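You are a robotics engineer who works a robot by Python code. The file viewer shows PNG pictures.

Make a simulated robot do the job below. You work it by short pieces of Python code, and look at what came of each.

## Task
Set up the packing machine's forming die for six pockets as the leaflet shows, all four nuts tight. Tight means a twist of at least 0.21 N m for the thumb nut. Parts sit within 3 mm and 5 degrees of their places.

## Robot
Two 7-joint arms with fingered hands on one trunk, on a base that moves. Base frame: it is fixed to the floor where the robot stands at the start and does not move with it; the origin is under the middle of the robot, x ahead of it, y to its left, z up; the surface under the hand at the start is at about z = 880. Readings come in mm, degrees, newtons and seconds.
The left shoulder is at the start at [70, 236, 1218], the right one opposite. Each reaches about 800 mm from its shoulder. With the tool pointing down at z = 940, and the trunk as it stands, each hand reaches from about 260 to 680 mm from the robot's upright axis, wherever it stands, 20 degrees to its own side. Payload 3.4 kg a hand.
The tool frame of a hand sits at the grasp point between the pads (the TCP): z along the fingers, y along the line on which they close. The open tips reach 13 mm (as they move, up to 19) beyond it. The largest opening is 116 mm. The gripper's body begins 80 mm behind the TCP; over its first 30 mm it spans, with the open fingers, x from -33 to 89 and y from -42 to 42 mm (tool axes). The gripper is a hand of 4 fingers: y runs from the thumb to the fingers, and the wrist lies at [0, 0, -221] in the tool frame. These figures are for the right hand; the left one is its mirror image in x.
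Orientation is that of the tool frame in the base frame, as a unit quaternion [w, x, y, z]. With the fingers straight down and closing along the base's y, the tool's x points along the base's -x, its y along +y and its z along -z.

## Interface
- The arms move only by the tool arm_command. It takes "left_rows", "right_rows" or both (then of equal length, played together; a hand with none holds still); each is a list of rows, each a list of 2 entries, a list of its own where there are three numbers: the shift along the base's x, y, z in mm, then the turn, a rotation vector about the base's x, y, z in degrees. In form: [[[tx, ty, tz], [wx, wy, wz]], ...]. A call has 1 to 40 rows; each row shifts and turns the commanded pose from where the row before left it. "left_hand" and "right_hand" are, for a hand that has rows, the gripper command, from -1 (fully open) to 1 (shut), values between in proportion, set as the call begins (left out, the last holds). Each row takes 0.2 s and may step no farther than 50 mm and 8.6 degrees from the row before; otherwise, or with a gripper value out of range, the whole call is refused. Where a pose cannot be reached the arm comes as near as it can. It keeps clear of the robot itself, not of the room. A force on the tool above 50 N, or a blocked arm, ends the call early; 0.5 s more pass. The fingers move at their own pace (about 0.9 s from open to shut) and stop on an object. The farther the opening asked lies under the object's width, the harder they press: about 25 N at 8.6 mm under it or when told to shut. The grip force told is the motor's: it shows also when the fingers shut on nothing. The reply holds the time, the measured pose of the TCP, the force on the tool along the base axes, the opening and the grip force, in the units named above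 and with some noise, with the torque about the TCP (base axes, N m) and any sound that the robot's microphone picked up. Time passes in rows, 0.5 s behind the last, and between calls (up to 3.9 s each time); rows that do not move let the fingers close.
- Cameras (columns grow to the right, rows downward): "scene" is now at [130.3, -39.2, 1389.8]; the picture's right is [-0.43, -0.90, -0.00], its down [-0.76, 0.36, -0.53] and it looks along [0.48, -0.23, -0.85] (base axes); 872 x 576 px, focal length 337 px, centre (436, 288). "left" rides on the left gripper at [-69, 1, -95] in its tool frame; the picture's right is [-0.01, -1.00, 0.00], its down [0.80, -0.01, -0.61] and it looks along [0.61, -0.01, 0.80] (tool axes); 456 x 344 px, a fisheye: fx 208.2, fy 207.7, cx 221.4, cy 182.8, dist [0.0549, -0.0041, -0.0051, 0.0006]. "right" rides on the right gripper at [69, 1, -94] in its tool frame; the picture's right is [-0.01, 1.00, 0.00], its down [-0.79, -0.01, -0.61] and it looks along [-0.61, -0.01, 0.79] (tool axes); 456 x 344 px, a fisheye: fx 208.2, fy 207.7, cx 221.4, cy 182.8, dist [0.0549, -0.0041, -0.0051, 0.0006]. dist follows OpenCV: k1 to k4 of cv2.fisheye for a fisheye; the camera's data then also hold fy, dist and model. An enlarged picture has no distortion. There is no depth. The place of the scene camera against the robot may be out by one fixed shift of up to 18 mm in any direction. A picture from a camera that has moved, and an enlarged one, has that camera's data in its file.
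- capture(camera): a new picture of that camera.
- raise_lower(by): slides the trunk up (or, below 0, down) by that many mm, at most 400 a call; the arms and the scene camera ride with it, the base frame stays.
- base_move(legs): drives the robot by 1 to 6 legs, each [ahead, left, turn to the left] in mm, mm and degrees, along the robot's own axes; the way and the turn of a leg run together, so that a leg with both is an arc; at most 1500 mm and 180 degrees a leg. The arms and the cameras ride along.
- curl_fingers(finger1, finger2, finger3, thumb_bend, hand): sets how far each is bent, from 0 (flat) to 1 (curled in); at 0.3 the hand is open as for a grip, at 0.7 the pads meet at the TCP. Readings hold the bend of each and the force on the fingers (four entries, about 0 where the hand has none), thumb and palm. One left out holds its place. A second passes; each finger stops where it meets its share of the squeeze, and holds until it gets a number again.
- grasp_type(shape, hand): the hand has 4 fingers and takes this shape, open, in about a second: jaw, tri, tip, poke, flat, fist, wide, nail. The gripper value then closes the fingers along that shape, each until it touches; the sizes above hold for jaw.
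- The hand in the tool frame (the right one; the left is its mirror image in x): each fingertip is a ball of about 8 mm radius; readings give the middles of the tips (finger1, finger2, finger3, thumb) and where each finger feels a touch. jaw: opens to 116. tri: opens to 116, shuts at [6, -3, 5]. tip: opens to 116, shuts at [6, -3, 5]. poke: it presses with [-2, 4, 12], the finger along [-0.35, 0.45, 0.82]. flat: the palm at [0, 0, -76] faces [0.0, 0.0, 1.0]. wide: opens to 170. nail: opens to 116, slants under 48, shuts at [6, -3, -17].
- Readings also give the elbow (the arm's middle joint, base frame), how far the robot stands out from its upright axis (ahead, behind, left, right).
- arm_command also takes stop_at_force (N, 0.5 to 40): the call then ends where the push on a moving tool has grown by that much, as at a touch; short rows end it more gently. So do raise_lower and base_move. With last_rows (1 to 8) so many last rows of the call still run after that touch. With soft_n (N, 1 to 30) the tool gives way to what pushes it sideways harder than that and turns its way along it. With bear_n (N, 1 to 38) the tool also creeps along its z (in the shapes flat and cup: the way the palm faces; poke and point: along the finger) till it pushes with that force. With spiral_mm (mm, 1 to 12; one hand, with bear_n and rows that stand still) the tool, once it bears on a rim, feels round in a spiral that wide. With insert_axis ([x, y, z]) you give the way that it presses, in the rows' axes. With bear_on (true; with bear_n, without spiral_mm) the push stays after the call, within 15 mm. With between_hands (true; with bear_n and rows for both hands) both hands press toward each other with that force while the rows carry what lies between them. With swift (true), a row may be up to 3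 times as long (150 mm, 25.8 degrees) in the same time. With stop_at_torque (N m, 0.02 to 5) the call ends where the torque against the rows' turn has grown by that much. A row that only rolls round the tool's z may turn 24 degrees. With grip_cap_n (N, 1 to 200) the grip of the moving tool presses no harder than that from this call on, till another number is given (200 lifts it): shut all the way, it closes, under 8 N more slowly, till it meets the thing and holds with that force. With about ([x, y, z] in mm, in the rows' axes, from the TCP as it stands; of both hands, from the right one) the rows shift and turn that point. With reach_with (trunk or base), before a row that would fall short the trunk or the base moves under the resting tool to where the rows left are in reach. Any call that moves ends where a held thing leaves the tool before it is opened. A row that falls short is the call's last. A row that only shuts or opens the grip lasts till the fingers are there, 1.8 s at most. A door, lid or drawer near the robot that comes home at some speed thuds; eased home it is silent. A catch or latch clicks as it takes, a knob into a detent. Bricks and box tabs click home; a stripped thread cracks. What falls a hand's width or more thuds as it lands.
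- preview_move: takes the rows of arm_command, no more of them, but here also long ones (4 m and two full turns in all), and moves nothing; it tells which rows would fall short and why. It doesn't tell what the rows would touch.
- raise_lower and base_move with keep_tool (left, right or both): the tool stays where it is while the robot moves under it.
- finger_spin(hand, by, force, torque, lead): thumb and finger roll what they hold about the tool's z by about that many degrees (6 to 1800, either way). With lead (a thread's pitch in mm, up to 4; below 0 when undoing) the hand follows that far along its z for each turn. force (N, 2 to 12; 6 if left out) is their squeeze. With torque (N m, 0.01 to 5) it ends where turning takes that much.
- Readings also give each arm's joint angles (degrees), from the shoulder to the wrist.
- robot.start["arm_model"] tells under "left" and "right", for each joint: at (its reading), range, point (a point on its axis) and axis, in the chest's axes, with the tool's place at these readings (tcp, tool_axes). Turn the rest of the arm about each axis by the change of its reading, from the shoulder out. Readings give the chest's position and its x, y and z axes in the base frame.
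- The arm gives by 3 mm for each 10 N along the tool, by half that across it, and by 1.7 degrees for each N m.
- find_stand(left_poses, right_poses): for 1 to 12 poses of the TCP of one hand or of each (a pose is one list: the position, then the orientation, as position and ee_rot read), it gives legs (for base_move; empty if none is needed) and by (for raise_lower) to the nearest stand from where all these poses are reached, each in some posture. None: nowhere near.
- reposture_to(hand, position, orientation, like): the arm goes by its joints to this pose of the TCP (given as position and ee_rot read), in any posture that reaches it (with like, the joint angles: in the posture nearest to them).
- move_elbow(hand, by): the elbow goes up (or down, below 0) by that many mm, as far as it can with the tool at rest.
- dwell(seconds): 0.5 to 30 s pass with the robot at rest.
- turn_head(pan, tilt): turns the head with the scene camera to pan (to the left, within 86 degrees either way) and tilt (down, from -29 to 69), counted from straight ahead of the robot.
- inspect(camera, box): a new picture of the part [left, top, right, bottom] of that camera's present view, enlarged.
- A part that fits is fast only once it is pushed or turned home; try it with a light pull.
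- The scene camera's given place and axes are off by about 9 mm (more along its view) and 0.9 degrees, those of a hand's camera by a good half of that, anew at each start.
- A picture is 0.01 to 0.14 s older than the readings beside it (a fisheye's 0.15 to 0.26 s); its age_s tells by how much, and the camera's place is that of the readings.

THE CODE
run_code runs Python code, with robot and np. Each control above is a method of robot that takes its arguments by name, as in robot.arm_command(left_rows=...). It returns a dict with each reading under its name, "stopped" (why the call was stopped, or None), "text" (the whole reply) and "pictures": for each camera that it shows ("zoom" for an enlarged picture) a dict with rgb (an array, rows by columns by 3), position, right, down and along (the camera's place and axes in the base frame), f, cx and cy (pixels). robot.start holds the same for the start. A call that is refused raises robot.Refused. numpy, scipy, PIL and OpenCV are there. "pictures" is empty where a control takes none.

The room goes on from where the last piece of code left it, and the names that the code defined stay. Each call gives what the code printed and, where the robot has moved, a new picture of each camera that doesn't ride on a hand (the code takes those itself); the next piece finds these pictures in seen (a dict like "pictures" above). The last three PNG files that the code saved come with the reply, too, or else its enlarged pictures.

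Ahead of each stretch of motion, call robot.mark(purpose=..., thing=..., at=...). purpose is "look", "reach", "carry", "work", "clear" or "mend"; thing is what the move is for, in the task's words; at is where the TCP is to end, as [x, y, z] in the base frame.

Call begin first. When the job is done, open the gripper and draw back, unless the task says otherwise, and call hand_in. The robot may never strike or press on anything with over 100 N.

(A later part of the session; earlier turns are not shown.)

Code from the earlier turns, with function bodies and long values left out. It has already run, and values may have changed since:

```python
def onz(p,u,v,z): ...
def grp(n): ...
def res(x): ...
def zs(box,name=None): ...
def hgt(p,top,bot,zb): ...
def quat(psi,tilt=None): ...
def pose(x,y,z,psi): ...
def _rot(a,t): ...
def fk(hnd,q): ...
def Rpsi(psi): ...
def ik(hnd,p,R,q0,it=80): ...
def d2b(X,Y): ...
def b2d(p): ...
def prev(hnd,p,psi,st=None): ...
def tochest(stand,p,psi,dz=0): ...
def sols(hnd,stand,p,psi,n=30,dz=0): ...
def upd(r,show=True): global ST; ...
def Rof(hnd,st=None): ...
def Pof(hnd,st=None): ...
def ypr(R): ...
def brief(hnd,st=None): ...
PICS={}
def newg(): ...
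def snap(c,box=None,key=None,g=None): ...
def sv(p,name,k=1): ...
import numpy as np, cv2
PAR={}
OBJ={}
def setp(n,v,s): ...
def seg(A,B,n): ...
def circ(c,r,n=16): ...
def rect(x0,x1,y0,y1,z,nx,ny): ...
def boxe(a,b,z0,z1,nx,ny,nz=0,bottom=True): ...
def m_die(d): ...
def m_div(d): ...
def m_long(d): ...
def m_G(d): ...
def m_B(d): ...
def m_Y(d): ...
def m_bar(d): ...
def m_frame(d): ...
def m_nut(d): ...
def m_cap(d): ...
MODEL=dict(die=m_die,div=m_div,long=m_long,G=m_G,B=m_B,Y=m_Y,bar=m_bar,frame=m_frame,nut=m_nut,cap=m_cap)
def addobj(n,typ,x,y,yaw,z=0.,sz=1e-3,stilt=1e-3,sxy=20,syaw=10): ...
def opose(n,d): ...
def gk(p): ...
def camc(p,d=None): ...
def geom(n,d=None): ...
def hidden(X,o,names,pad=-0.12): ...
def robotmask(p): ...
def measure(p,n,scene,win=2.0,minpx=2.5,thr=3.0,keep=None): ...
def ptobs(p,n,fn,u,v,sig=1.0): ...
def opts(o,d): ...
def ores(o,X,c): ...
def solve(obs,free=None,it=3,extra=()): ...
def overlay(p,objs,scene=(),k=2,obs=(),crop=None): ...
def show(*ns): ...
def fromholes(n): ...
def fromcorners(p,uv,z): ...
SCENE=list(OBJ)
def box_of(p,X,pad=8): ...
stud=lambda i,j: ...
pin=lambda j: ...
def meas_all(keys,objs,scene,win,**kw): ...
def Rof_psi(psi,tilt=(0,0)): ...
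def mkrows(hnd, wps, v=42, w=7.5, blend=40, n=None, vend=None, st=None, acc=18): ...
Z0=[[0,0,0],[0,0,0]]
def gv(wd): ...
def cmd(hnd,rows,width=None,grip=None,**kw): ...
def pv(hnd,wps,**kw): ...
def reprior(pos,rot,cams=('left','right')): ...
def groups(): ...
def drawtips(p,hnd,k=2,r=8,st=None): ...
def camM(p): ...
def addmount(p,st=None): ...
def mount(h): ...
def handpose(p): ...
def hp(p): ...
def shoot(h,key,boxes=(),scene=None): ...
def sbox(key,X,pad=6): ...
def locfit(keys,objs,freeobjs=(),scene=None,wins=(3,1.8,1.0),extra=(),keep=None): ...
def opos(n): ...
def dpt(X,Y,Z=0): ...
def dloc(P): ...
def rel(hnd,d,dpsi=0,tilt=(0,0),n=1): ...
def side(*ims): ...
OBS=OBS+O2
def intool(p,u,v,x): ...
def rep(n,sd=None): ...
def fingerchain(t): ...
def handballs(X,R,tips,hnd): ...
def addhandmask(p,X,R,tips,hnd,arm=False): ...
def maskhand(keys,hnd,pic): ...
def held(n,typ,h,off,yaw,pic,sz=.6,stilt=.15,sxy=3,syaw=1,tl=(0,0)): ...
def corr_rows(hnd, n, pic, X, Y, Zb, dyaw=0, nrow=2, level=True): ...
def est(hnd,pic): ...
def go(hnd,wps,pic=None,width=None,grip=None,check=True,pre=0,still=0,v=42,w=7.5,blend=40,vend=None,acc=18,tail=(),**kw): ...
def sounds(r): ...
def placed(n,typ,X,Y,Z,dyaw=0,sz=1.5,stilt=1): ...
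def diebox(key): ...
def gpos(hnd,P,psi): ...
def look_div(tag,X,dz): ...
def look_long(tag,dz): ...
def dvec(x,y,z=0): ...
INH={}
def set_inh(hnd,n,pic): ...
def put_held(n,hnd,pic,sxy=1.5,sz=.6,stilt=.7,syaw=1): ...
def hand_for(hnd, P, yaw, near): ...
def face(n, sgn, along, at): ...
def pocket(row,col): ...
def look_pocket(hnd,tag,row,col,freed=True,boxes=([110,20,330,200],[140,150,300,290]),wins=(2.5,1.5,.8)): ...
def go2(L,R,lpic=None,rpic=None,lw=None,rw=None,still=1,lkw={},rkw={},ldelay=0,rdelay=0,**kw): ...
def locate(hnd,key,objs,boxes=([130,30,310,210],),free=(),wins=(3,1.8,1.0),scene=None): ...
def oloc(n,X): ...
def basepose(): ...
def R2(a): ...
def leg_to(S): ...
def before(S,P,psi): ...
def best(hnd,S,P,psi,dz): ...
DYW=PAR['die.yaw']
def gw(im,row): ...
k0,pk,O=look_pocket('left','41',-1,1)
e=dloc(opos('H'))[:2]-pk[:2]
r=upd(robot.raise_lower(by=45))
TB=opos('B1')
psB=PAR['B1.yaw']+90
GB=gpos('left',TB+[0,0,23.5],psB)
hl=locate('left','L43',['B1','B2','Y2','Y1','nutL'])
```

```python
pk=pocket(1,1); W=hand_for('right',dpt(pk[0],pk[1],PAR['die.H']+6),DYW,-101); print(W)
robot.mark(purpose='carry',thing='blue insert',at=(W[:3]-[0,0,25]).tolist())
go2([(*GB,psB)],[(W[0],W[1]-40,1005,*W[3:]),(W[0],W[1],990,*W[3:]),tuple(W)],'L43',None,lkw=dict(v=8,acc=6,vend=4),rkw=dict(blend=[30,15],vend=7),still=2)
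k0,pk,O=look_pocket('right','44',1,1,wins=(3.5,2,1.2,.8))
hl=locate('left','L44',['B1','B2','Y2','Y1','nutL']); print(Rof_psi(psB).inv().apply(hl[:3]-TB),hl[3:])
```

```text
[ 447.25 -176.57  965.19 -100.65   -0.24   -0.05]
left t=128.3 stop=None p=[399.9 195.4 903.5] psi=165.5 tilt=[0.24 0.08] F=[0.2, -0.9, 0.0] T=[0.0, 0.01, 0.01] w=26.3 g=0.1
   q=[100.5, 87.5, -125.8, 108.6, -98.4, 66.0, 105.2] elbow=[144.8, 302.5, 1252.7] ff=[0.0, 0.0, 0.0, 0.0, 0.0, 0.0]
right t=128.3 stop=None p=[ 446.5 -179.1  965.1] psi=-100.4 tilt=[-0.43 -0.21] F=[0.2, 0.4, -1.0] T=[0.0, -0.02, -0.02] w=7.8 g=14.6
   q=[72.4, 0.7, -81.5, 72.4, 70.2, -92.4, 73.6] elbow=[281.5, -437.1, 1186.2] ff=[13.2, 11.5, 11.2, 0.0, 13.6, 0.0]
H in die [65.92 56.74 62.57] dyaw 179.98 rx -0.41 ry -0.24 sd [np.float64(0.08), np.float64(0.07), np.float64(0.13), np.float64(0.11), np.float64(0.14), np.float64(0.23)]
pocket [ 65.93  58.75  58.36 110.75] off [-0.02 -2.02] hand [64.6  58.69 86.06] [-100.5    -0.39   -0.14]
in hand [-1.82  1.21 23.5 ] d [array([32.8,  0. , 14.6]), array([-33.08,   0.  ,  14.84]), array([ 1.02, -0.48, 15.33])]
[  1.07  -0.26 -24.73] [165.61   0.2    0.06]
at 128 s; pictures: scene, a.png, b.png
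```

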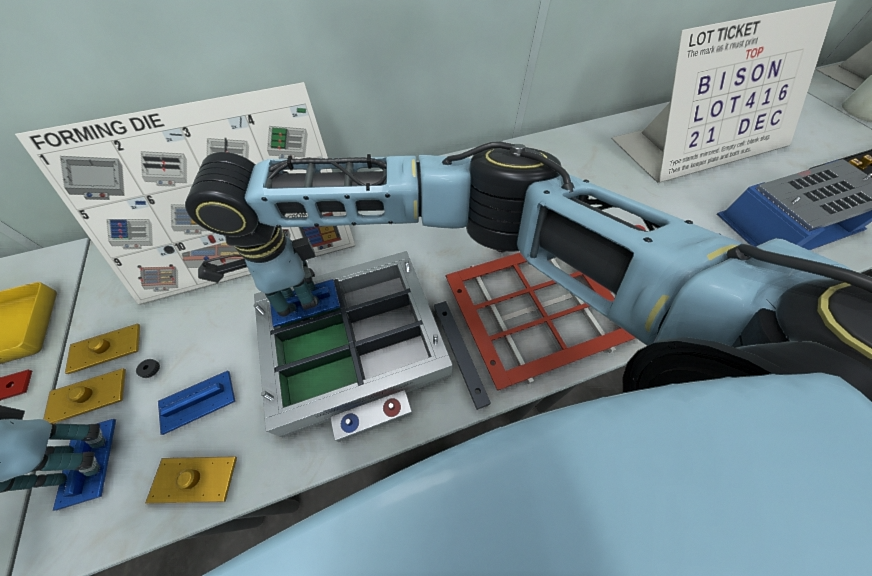

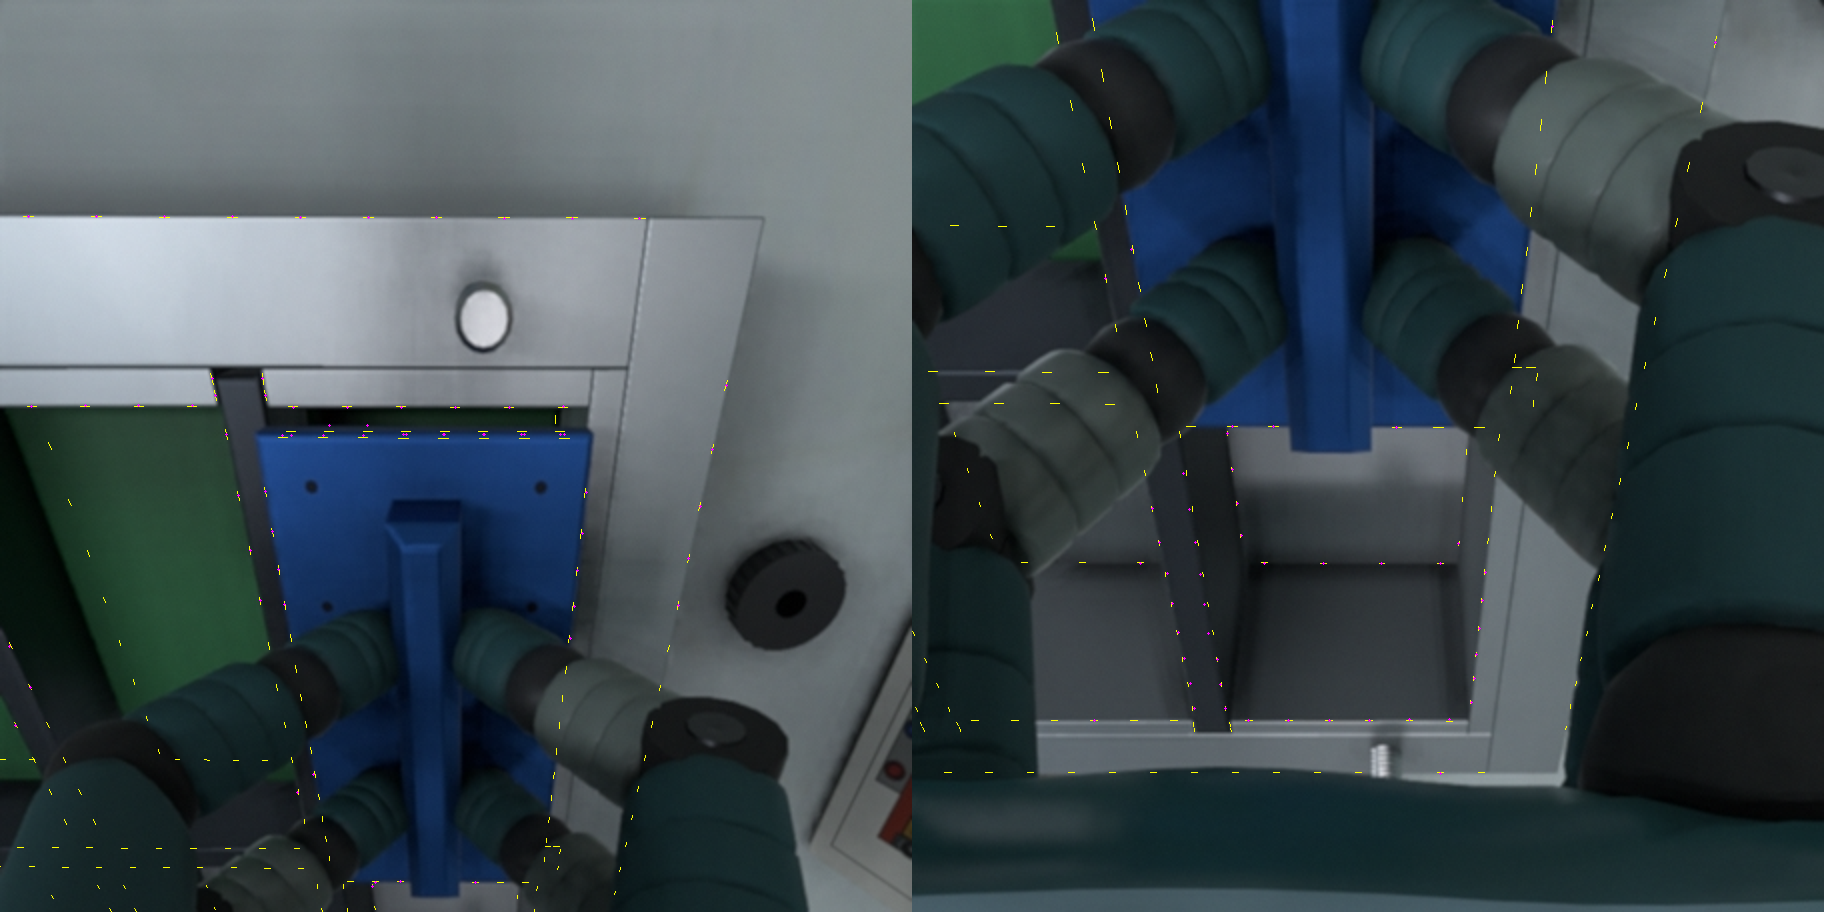

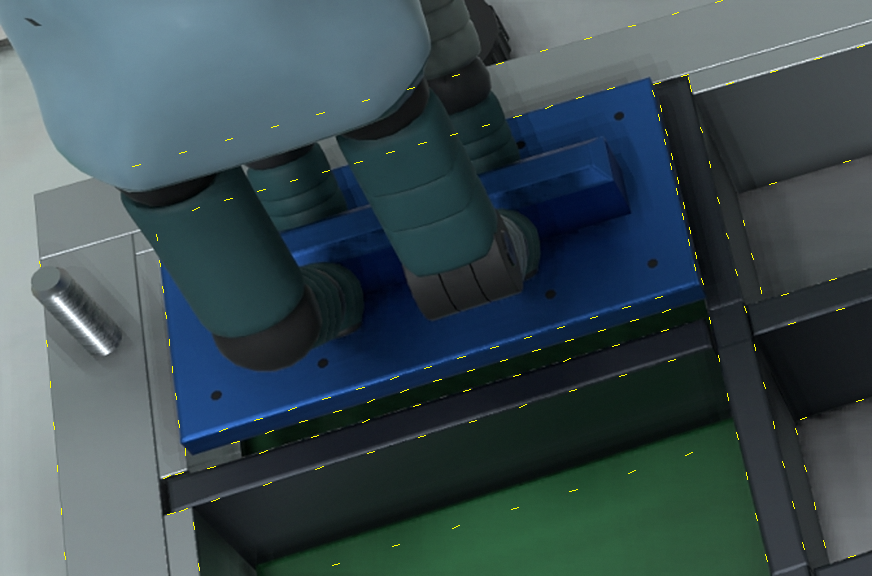

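```python
def drop_in(hnd,tag,row,col,k0,pk,zend,tol=(.5,.75),first=True):
    if first:
        cmd(hnd,corr_rows(hnd,'H',k0,pk[0],pk[1],PAR['die.H']+1.8,level=False)+[Z0]*2)
        k0,pk,O=look_pocket(hnd,tag+'a',row,col)
    e=dloc(opos('H')); o=e[:2]-pk[:2]; dy=(PAR['H.yaw']-DYW+90)%180-90
    if abs(o[0])+abs(dy)*.9>1.4 or abs(o[1])>1.8: print('NOT centred',o,dy); return None
    D=e[2]-zend; st=[1.0,2.5,3.5]; rest=D-sum(st); n=max(1,int(np.ceil(rest/4.5))); st+=[rest/n]*n
    rows=rel(hnd,dvec(-o[0],-o[1],0),-dy)+[[[0,0,-s],[0,0,0]] for s in st]
    r=cmd(hnd,rows,stop_at_force=4)
    k0=hnd[0].upper()+tag+'b'; h=locate(hnd,k0,['die','d1','d2','d3'],boxes=[[110,20,330,240]],scene=SCENE); put_held('H',hnd,k0); print('held at',dloc(opos('H')))
    sv(PICS[k0+'_0'],'c.png',2); return k0
rows=corr_rows('right','H',k0,pk[0],pk[1],PAR['die.H']+1.8,level=False)+[Z0]*2
r=upd(robot.arm_command(right_rows=rows,left_rows=[[[0,0,-.8],[0,0,0]]]+[Z0]*3,left_hand=1,grip_cap_n=14)); brief('right'); brief('left')
k0,pk,O=look_pocket('right','45',1,1)
k1=drop_in('right','46',1,1,k0,pk,36,first=False)
```

```text
corr [ 0.41  1.97 -3.53] [0.   0.   0.02]
right t=130.2 stop=None p=[ 447.6 -175.5  960.4] psi=-100.4 tilt=[-0.43 -0.21] F=[-0.3, -0.5, -2.2] T=[-0.02, -0.01, -0.01] w=7.8 g=13.9
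   q=[72.2, 0.1, -82.4, 71.2, 70.2, -91.3, 73.4] elbow=[282.0, -437.7, 1185.9] ff=[13.2, 11.5, 11.2, 0.1, 13.7, 0.1]
left t=130.2 stop=None p=[399.5 195.8 901.8] psi=165.6 tilt=[0.24 0.09] F=[0.4, -0.5, 0.2] T=[-0.03, -0.02, 0.0] w=10.5 g=14.0
   q=[100.0, 87.2, -126.2, 108.3, -98.7, 65.0, 105.5] elbow=[145.6, 303.4, 1255.9] ff=[12.8, 12.0, 12.4, 0.0, 12.4, 0.0]
H in die [65.79 59.46 58.98] dyaw 179.91 rx -0.59 ry -0.16 sd [np.float64(0.08), np.float64(0.06), np.float64(0.13), np.float64(0.1), np.float64(0.13), np.float64(0.23)]
pocket [ 65.95  58.82  58.33 110.62] off [-0.16  0.64] hand [64.49 60.83 82.12] [-100.5    -0.48   -0.12]
in hand [-1.21  1.2  23.16] d [array([32.8,  0. , 14.7]), array([-33. ,  -0. ,  14.6]), array([-0.  , -0.43, 14.53])]
right t=132.3 stop=None p=[ 449.  -177.4  939.1] psi=-100.4 tilt=[-0.43 -0.21] F=[-0.1, 0.3, -0.8] T=[0.02, -0.04, -0.01] w=7.8 g=13.9
   q=[70.2, -0.1, -83.5, 69.7, 68.7, -89.1, 72.5] elbow=[279.5, -432.5, 1179.7] ff=[13.1, 11.6, 11.1, 0.0, 13.9, 0.1]
held at [66.7  58.39 38.35]
at 132 s; pictures: scene, a.png, b.png, c.png
```

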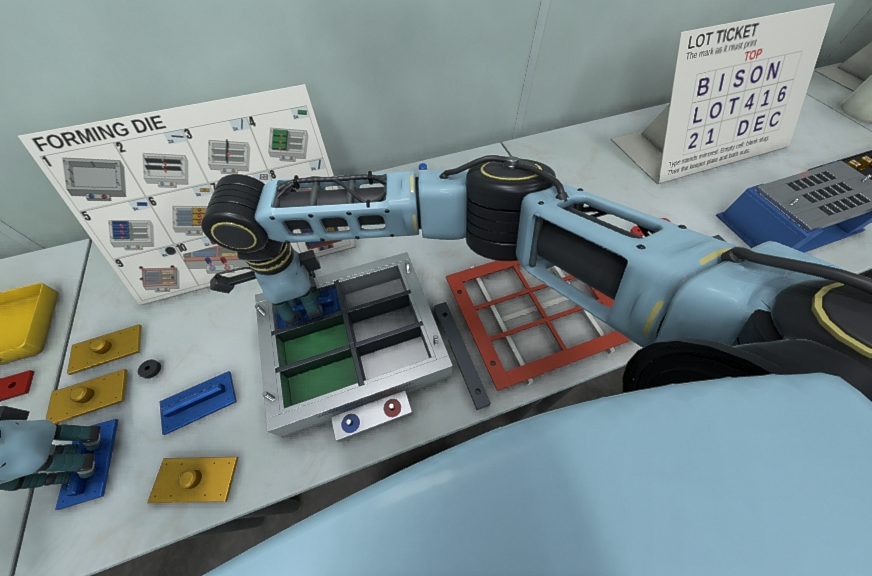

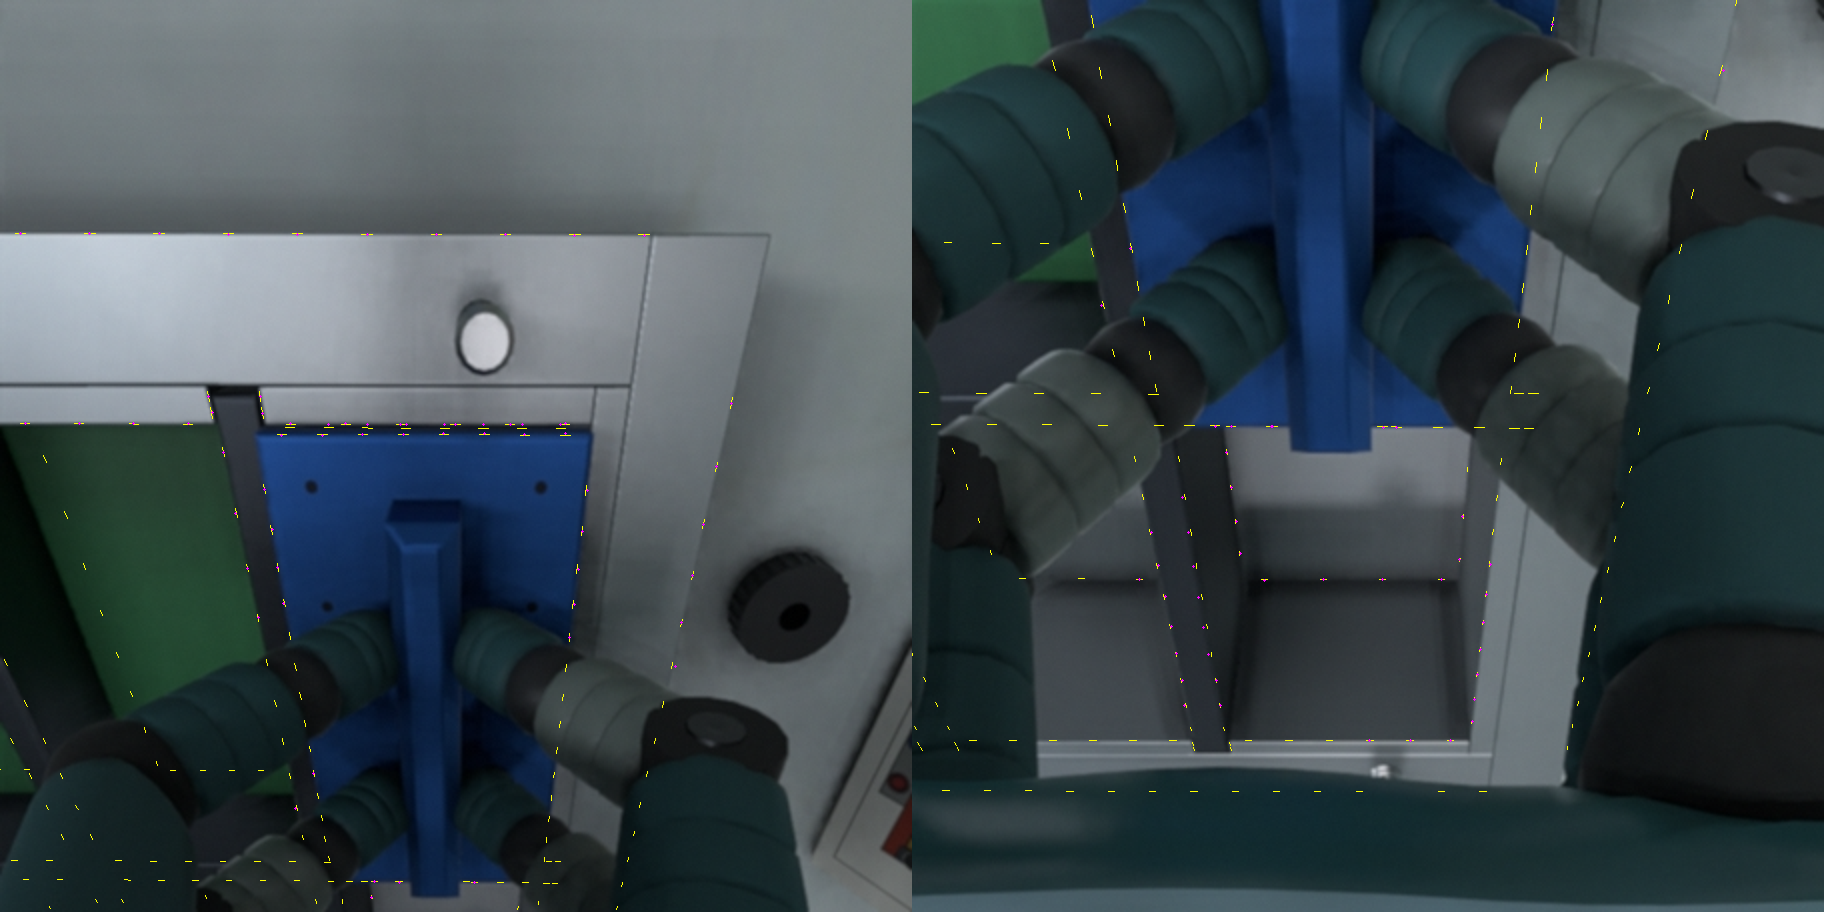

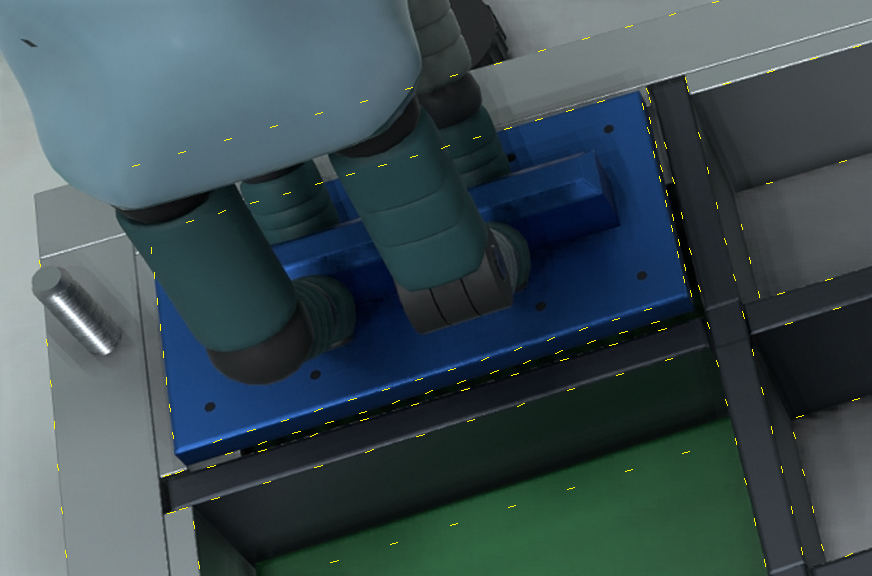

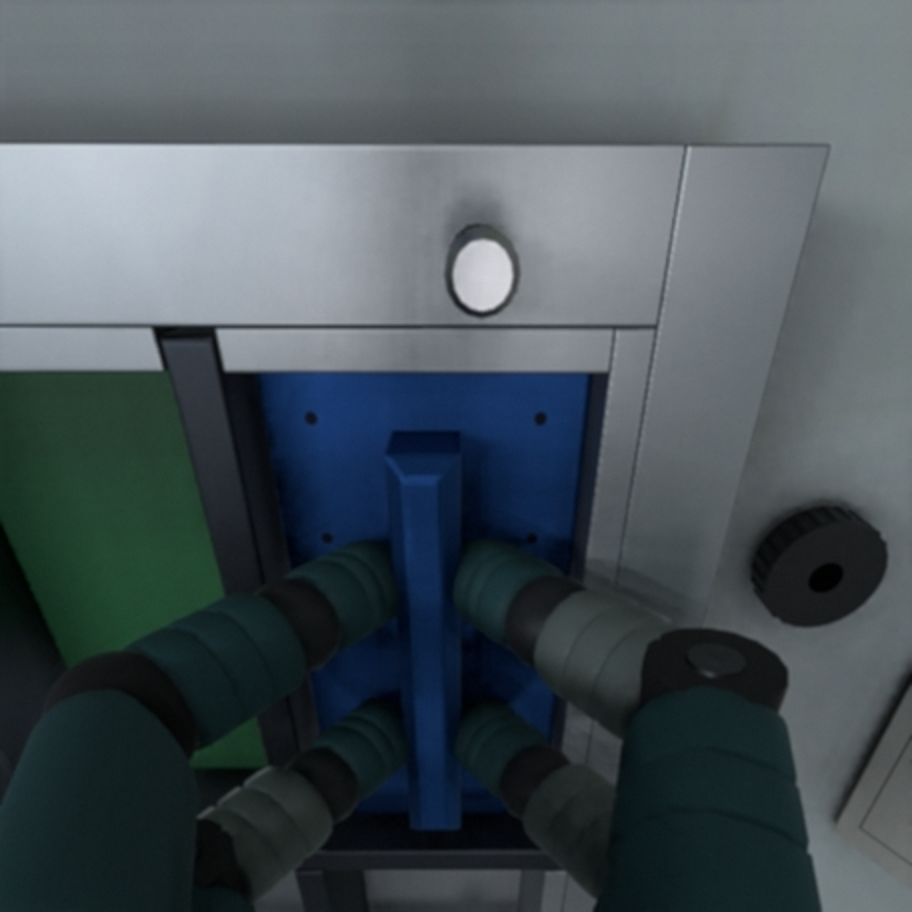

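```python
h=hp(PICS[k1])
robot.mark(purpose='clear',thing='blue insert',at=[h[0],h[1],990])
cmd('right',[Z0],width=16)
cmd('right',[[[0,0,8],[0,0,0]],[[0,0,16],[0,0,0]]])
sbox('tmp',[dpt(66+i*40,59+j*68,50) for i in(-1,1) for j in(-1,1)]); sv(PICS['tmp'],'c.png')
placed('b_back','B',66,59,29)
hl=locate('left','L47',['B1','B2','Y2','Y1','nutL'],free=['B1']); set_inh('left','B1','L47'); print(INH['left'][2]); SCENE.remove('B1')
pk=pocket(0,1); W=hand_for('left',dpt(pk[0],pk[1],PAR['die.H']+5),DYW,79); TF=opos('F'); psF=PAR['F.yaw']-90; p0=Pof('right')
robot.mark(purpose='carry',thing='blue insert',at=(W[:3]-[0,0,25]).tolist())
go2([(hl[0],hl[1],1000,hl[3]),(W[0],W[1],1000,*W[3:]),tuple(W)],[(p0[0],p0[1],1000,-101),(TF[0]+30,TF[1]+40,1000,psF),(TF[0],TF[1],950,psF)],'L47',None,rw=88,lkw=dict(blend=[40,22],vend=7),rkw=dict(blend=[20,40],vend=8),still=2)
k0,pk,O=look_pocket('left','48',0,1,wins=(3.5,2,1.2,.8))
```

```text
right t=133.4 stop=None p=[ 449.2 -177.4  938.9] psi=-100.4 tilt=[-0.43 -0.21] F=[1.0, -0.1, -0.4] T=[0.0, 0.01, -0.03] w=15.3 g=0.1
   q=[70.2, -0.1, -83.5, 69.6, 68.7, -89.1, 72.5] elbow=[279.5, -432.5, 1179.7] ff=[0.1, 0.0, 0.1, 0.1, 0.0, 0.1]
right t=134.3 stop=None p=[ 447.6 -178.1  963.5] psi=-100.4 tilt=[-0.43 -0.21] F=[0.5, 0.4, 0.2] T=[-0.02, -0.02, 0.0] w=15.6 g=0.1
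   q=[71.9, 0.3, -81.8, 71.5, 69.8, -91.8, 73.2] elbow=[278.8, -435.5, 1187.8] ff=[0.1, 0.0, 0.0, 0.0, 0.0, 0.0]
[-0.27 -0.24 23.64]
left t=138.9 stop=None p=[ 383.6 -163.1  965.3] psi=78.4 tilt=[-0.06  0.25] F=[0.1, -0.4, -1.1] T=[0.0, 0.01, 0.02] w=10.5 g=13.2
   q=[95.3, 30.9, -110.0, 111.1, -91.9, 72.1, 74.9] elbow=[334.7, 124.6, 1281.2] ff=[12.7, 12.0, 12.3, 0.0, 12.3, 0.0]
right t=138.9 stop=None p=[ 255.8 -545.4  949. ] psi=-101.4 tilt=[ 0.32 -0.03] F=[0.0, 0.7, 0.3] T=[0.03, 0.01, 0.0] w=88.9 g=0.0
   q=[56.4, 90.8, -77.9, 134.3, 75.0, -74.2, 50.2] elbow=[10.7, -705.0, 1258.0] ff=[0.1, 0.0, 0.1, 0.0, 0.0, 0.0]
H in die [ 0.11 60.24 63.73] dyaw -0.25 rx -1.02 ry -0.99 sd [np.float64(0.07), np.float64(0.06), np.float64(0.13), np.float64(0.1), np.float64(0.14), np.float64(0.29)]
pocket [ -0.08  58.93  58.28 110.39] off [0.2  1.31] hand [ 0.11 59.14 86.98] [78.34 -0.02  0.23]
in hand [-1.12 -0.09 23.25] d [array([32.83, -0.  , 14.51]), array([-33.07,   0.  ,  14.84]), array([-0.  , -0.34, 14.24])]
at 139 s; pictures: scene, c.png, a.png, b.png
```

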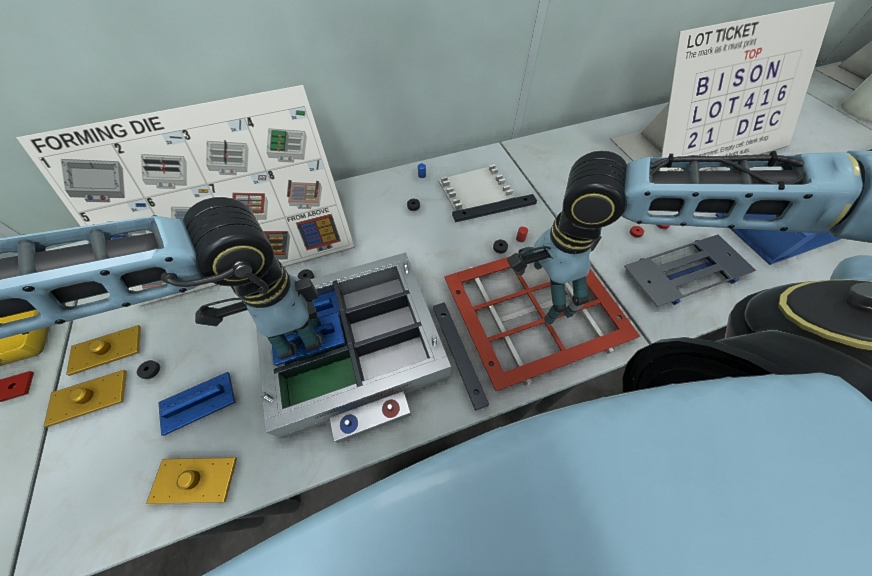

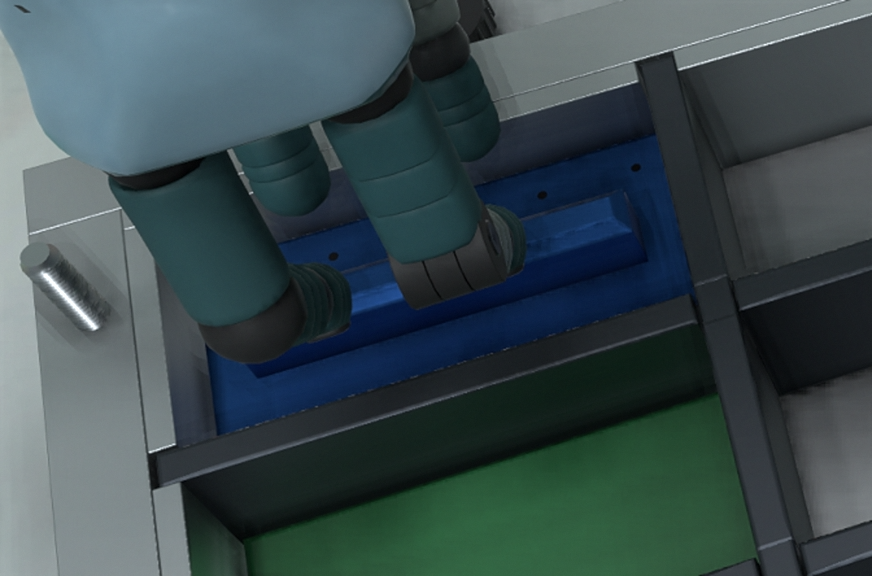

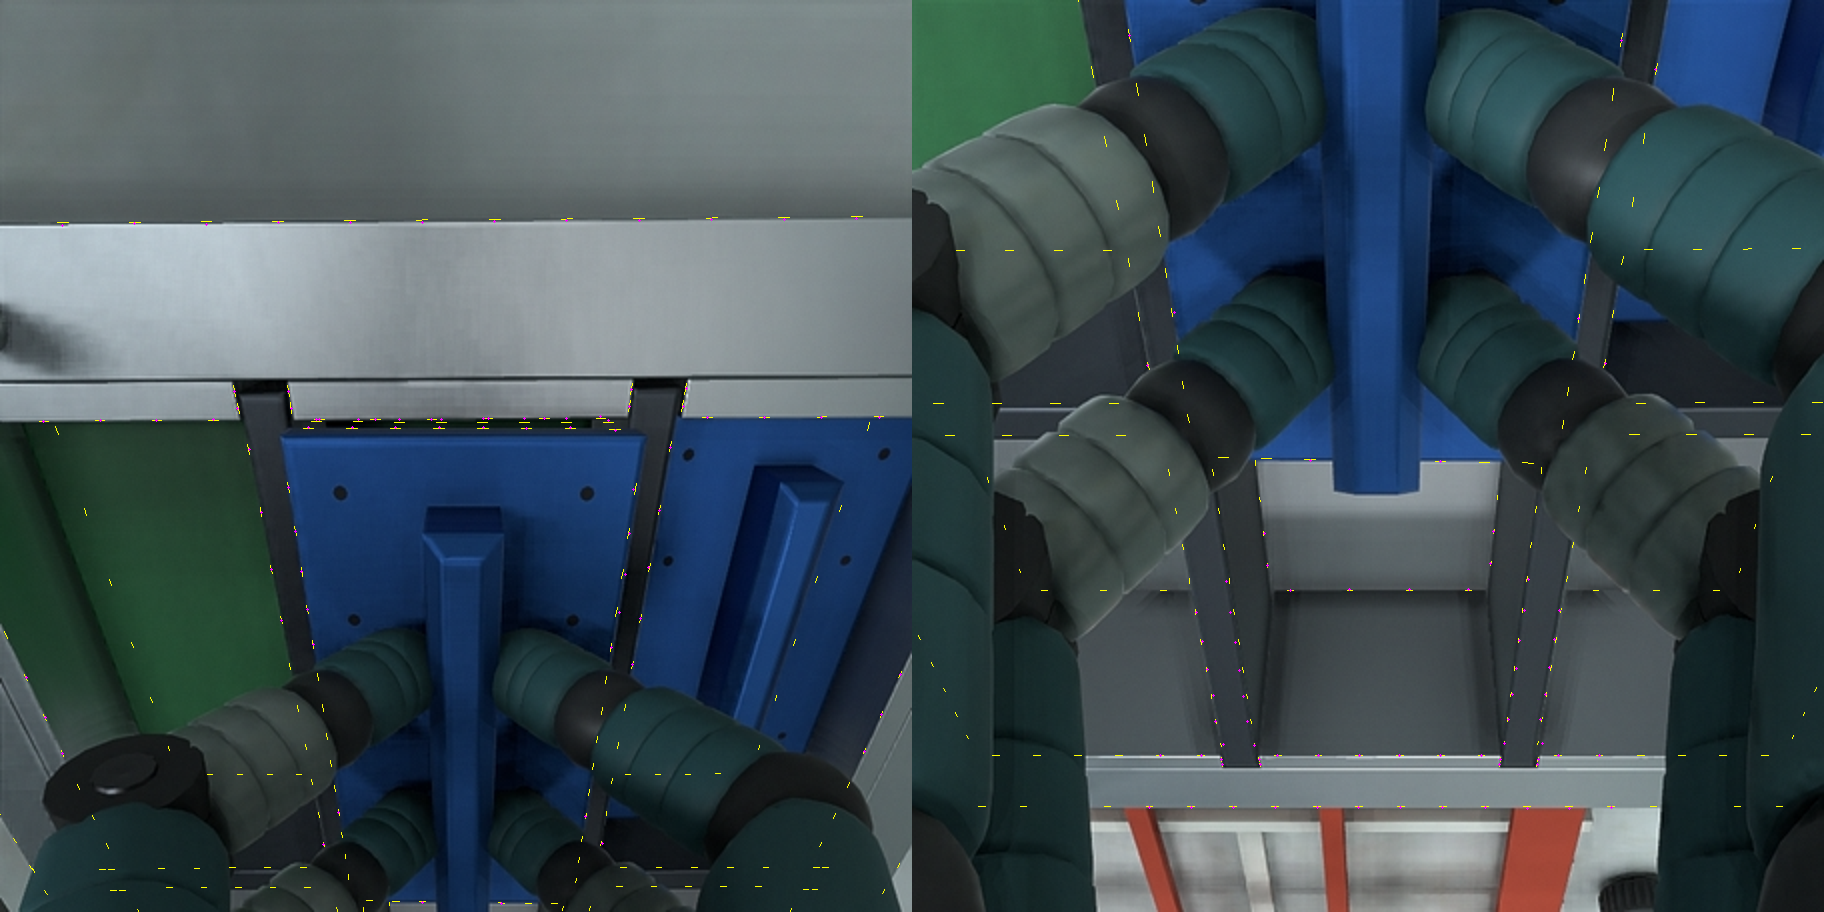

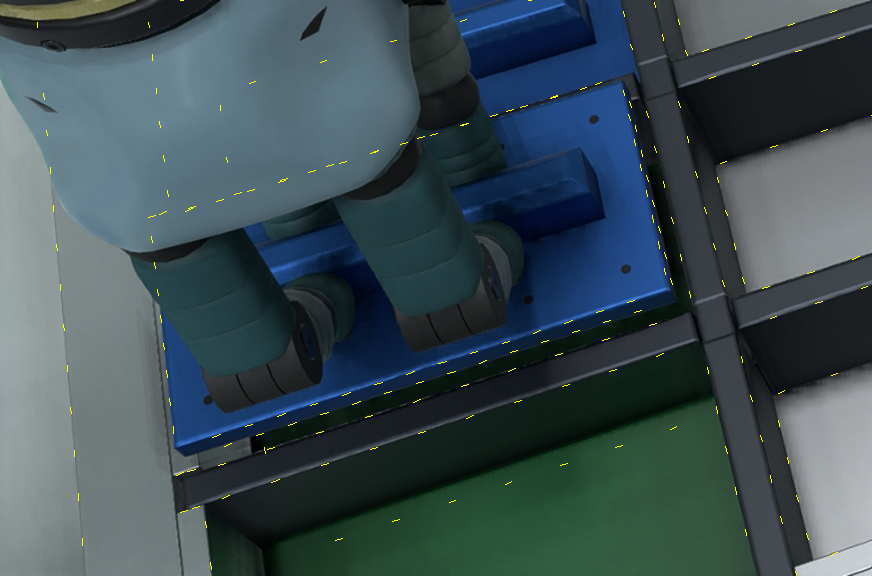

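```python
SRC6=r'''
def plate(d):
    a,b,h=d('I.a'),d('I.b'),d('I.h'); hx,h1,h2,hz,r=[d('I.'+k) for k in ('hx','h1','h2','hz','r')]
    return rect(-a,a,-b,b,h,8,14)+[circ((i*hx,j*y,hz),r,6) for i in(-1,1) for j in(-1,1) for y in (h1,h2)]
def m_B(d):
    a,b,h,ra,rb,rh=[d(k) for k in ('I.a','I.b','I.h','B.ra','B.rb','B.rh')]
    return plate(d),[(-a,a,-b,b,0,h),(-ra,ra,-rb,rb,h,h+rh)]
def m_Y(d):
    a,b,h,r,rh=[d(k) for k in ('I.a','I.b','I.h','Y.r','Y.rh')]
    return plate(d),[(-a,a,-b,b,0,h),(-r,r,-r,r,h,h+rh)]
MODEL['B']=m_B; MODEL['Y']=m_Y
'''
exec(SRC6)
c=camc(PICS['R26_0'])
for u,v in [(292,350),(545,345),(310,491),(540,486),(340,724),(532,721)]: print(oloc('B3',onz(c,u/2,v/2,PAR['table']+7)))
for k,v,s in (('hx',20.2,1),('h1',46,1),('h2',24,1.5),('hz',7,1),('r',1.1,.3)): setp('I.'+k,v,s)
OBS=[o for o in OBS if OBJ[o['n']] not in 'BY']
keys=['Z4','ZL2','S1lft','S1lft2','L2_1','L2_2','L43_0','L43','L44_0','R26_0','Z9','S1far']
sc0=['Y1','Y2','Y3','B1','B2','B3']
for win in (1.2,.7):
    Oi=meas_all(keys,sc0,sc0,win); sd=solve(Oi,lambda k:k.startswith('I.') or k.split('.')[0] in sc0 or (k[:-1] in {gk(PICS[q]) for q in ('L43','L44','R26')}),it=2)
show('I',*sc0); overlay(PICS['L43_0'],['B1'],obs=Oi).save('a.png')
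```

```text
[ 21.04 -46.02   7.  ]
[-18.96 -46.02   7.  ]
[ 21.03 -24.01   7.  ]
[-18.98 -24.18   7.  ]
[20.95 23.94  7.  ]
[-19.07  23.84   7.  ]
I a=28.27 b=54.25 h=6.21 hx=20.00 h1=45.99 h2=23.99 hz=6.59 r=0.93
Y1 x=587.37 y=159.90 yaw=-9.18
Y2 x=509.06 y=191.33 yaw=-10.39
Y3 x=293.88 y=64.49 yaw=-30.13
B1 x=399.19 y=194.91 yaw=75.59
B2 x=406.30 y=37.91 yaw=-3.64
B3 x=670.20 y=-409.57 yaw=-117.73
at 139 s; pictures: a.png
```

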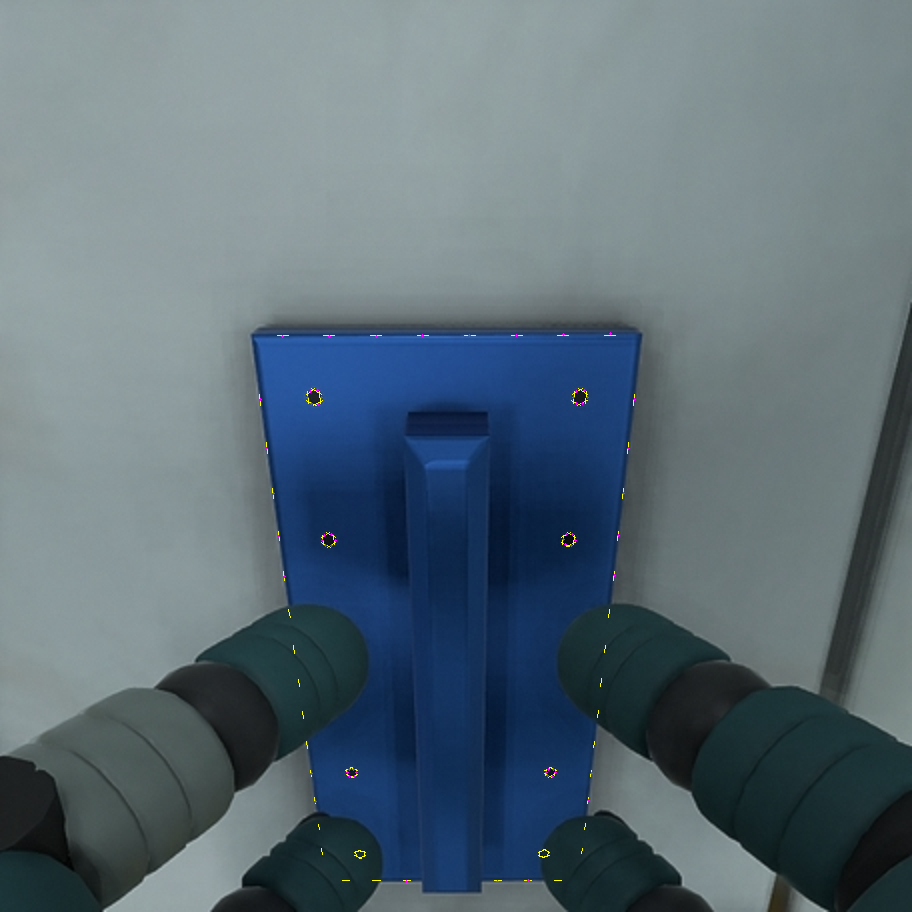

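```python
k0,pk,O=look_pocket('left','49',0,1,wins=(1.5,1,.6))
k1=drop_in('left','50',0,1,k0,pk,35)
```

```text
H in die [ 0.15 59.88 64.11] dyaw -0.45 rx -0.31 ry -1.52 sd [np.float64(0.07), np.float64(0.06), np.float64(0.12), np.float64(0.08), np.float64(0.12), np.float64(0.24)]
pocket [ -0.11  58.9   58.2  110.46] off [0.26 0.99] hand [ 0.04 59.32 86.97] [78.35 -0.05  0.21]
in hand [-0.6  -0.19 22.86] d [array([32.78, -0.  , 14.61]), array([-33.05,   0.  ,  14.95]), array([-0.  , -0.41, 14.24])]
corr [-0.45 -0.92 -5.07] [0.   0.   0.45]
left t=139.8 stop=None p=[ 381.7 -164.7  958.8] psi=79.0 tilt=[0.03 0.32] F=[0.0, 0.8, -2.6] T=[0.0, -0.02, 0.0] w=10.5 g=13.6
   q=[94.7, 30.5, -110.3, 110.8, -92.4, 71.8, 75.6] elbow=[336.3, 121.3, 1278.1] ff=[12.6, 12.1, 12.3, 0.0, 12.4, 0.0]
H in die [-0.88 58.69 58.82] dyaw 0.14 rx -0.05 ry -0.32 sd [np.float64(0.06), np.float64(0.06), np.float64(0.11), np.float64(0.07), np.float64(0.12), np.float64(0.22)]
pocket [ -0.04  58.93  58.21 110.39] off [-0.84 -0.24] hand [-1.02 58.47 82.09] [78.77  0.06  0.32]
in hand [-0.22 -0.28 23.26] d [array([32.83, -0.  , 14.44]), array([-32.99,  -1.35,  14.94]), array([-0.  , -0.35, 14.24])]
left t=141.9 stop=None p=[ 382.5 -165.   936.9] psi=79.0 tilt=[0.03 0.32] F=[-2.2, 0.5, -1.6] T=[0.0, 0.05, -0.03] w=10.5 g=14.1
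   q=[92.1, 29.3, -111.7, 108.6, -94.9, 69.8, 75.4] elbow=[336.9, 117.4, 1265.2] ff=[13.4, 12.9, 12.2, 0.1, 12.2, 0.0]
held at [ 0.73 57.82 35.75]
at 142 s; pictures: scene, a.png, b.png, c.png
```

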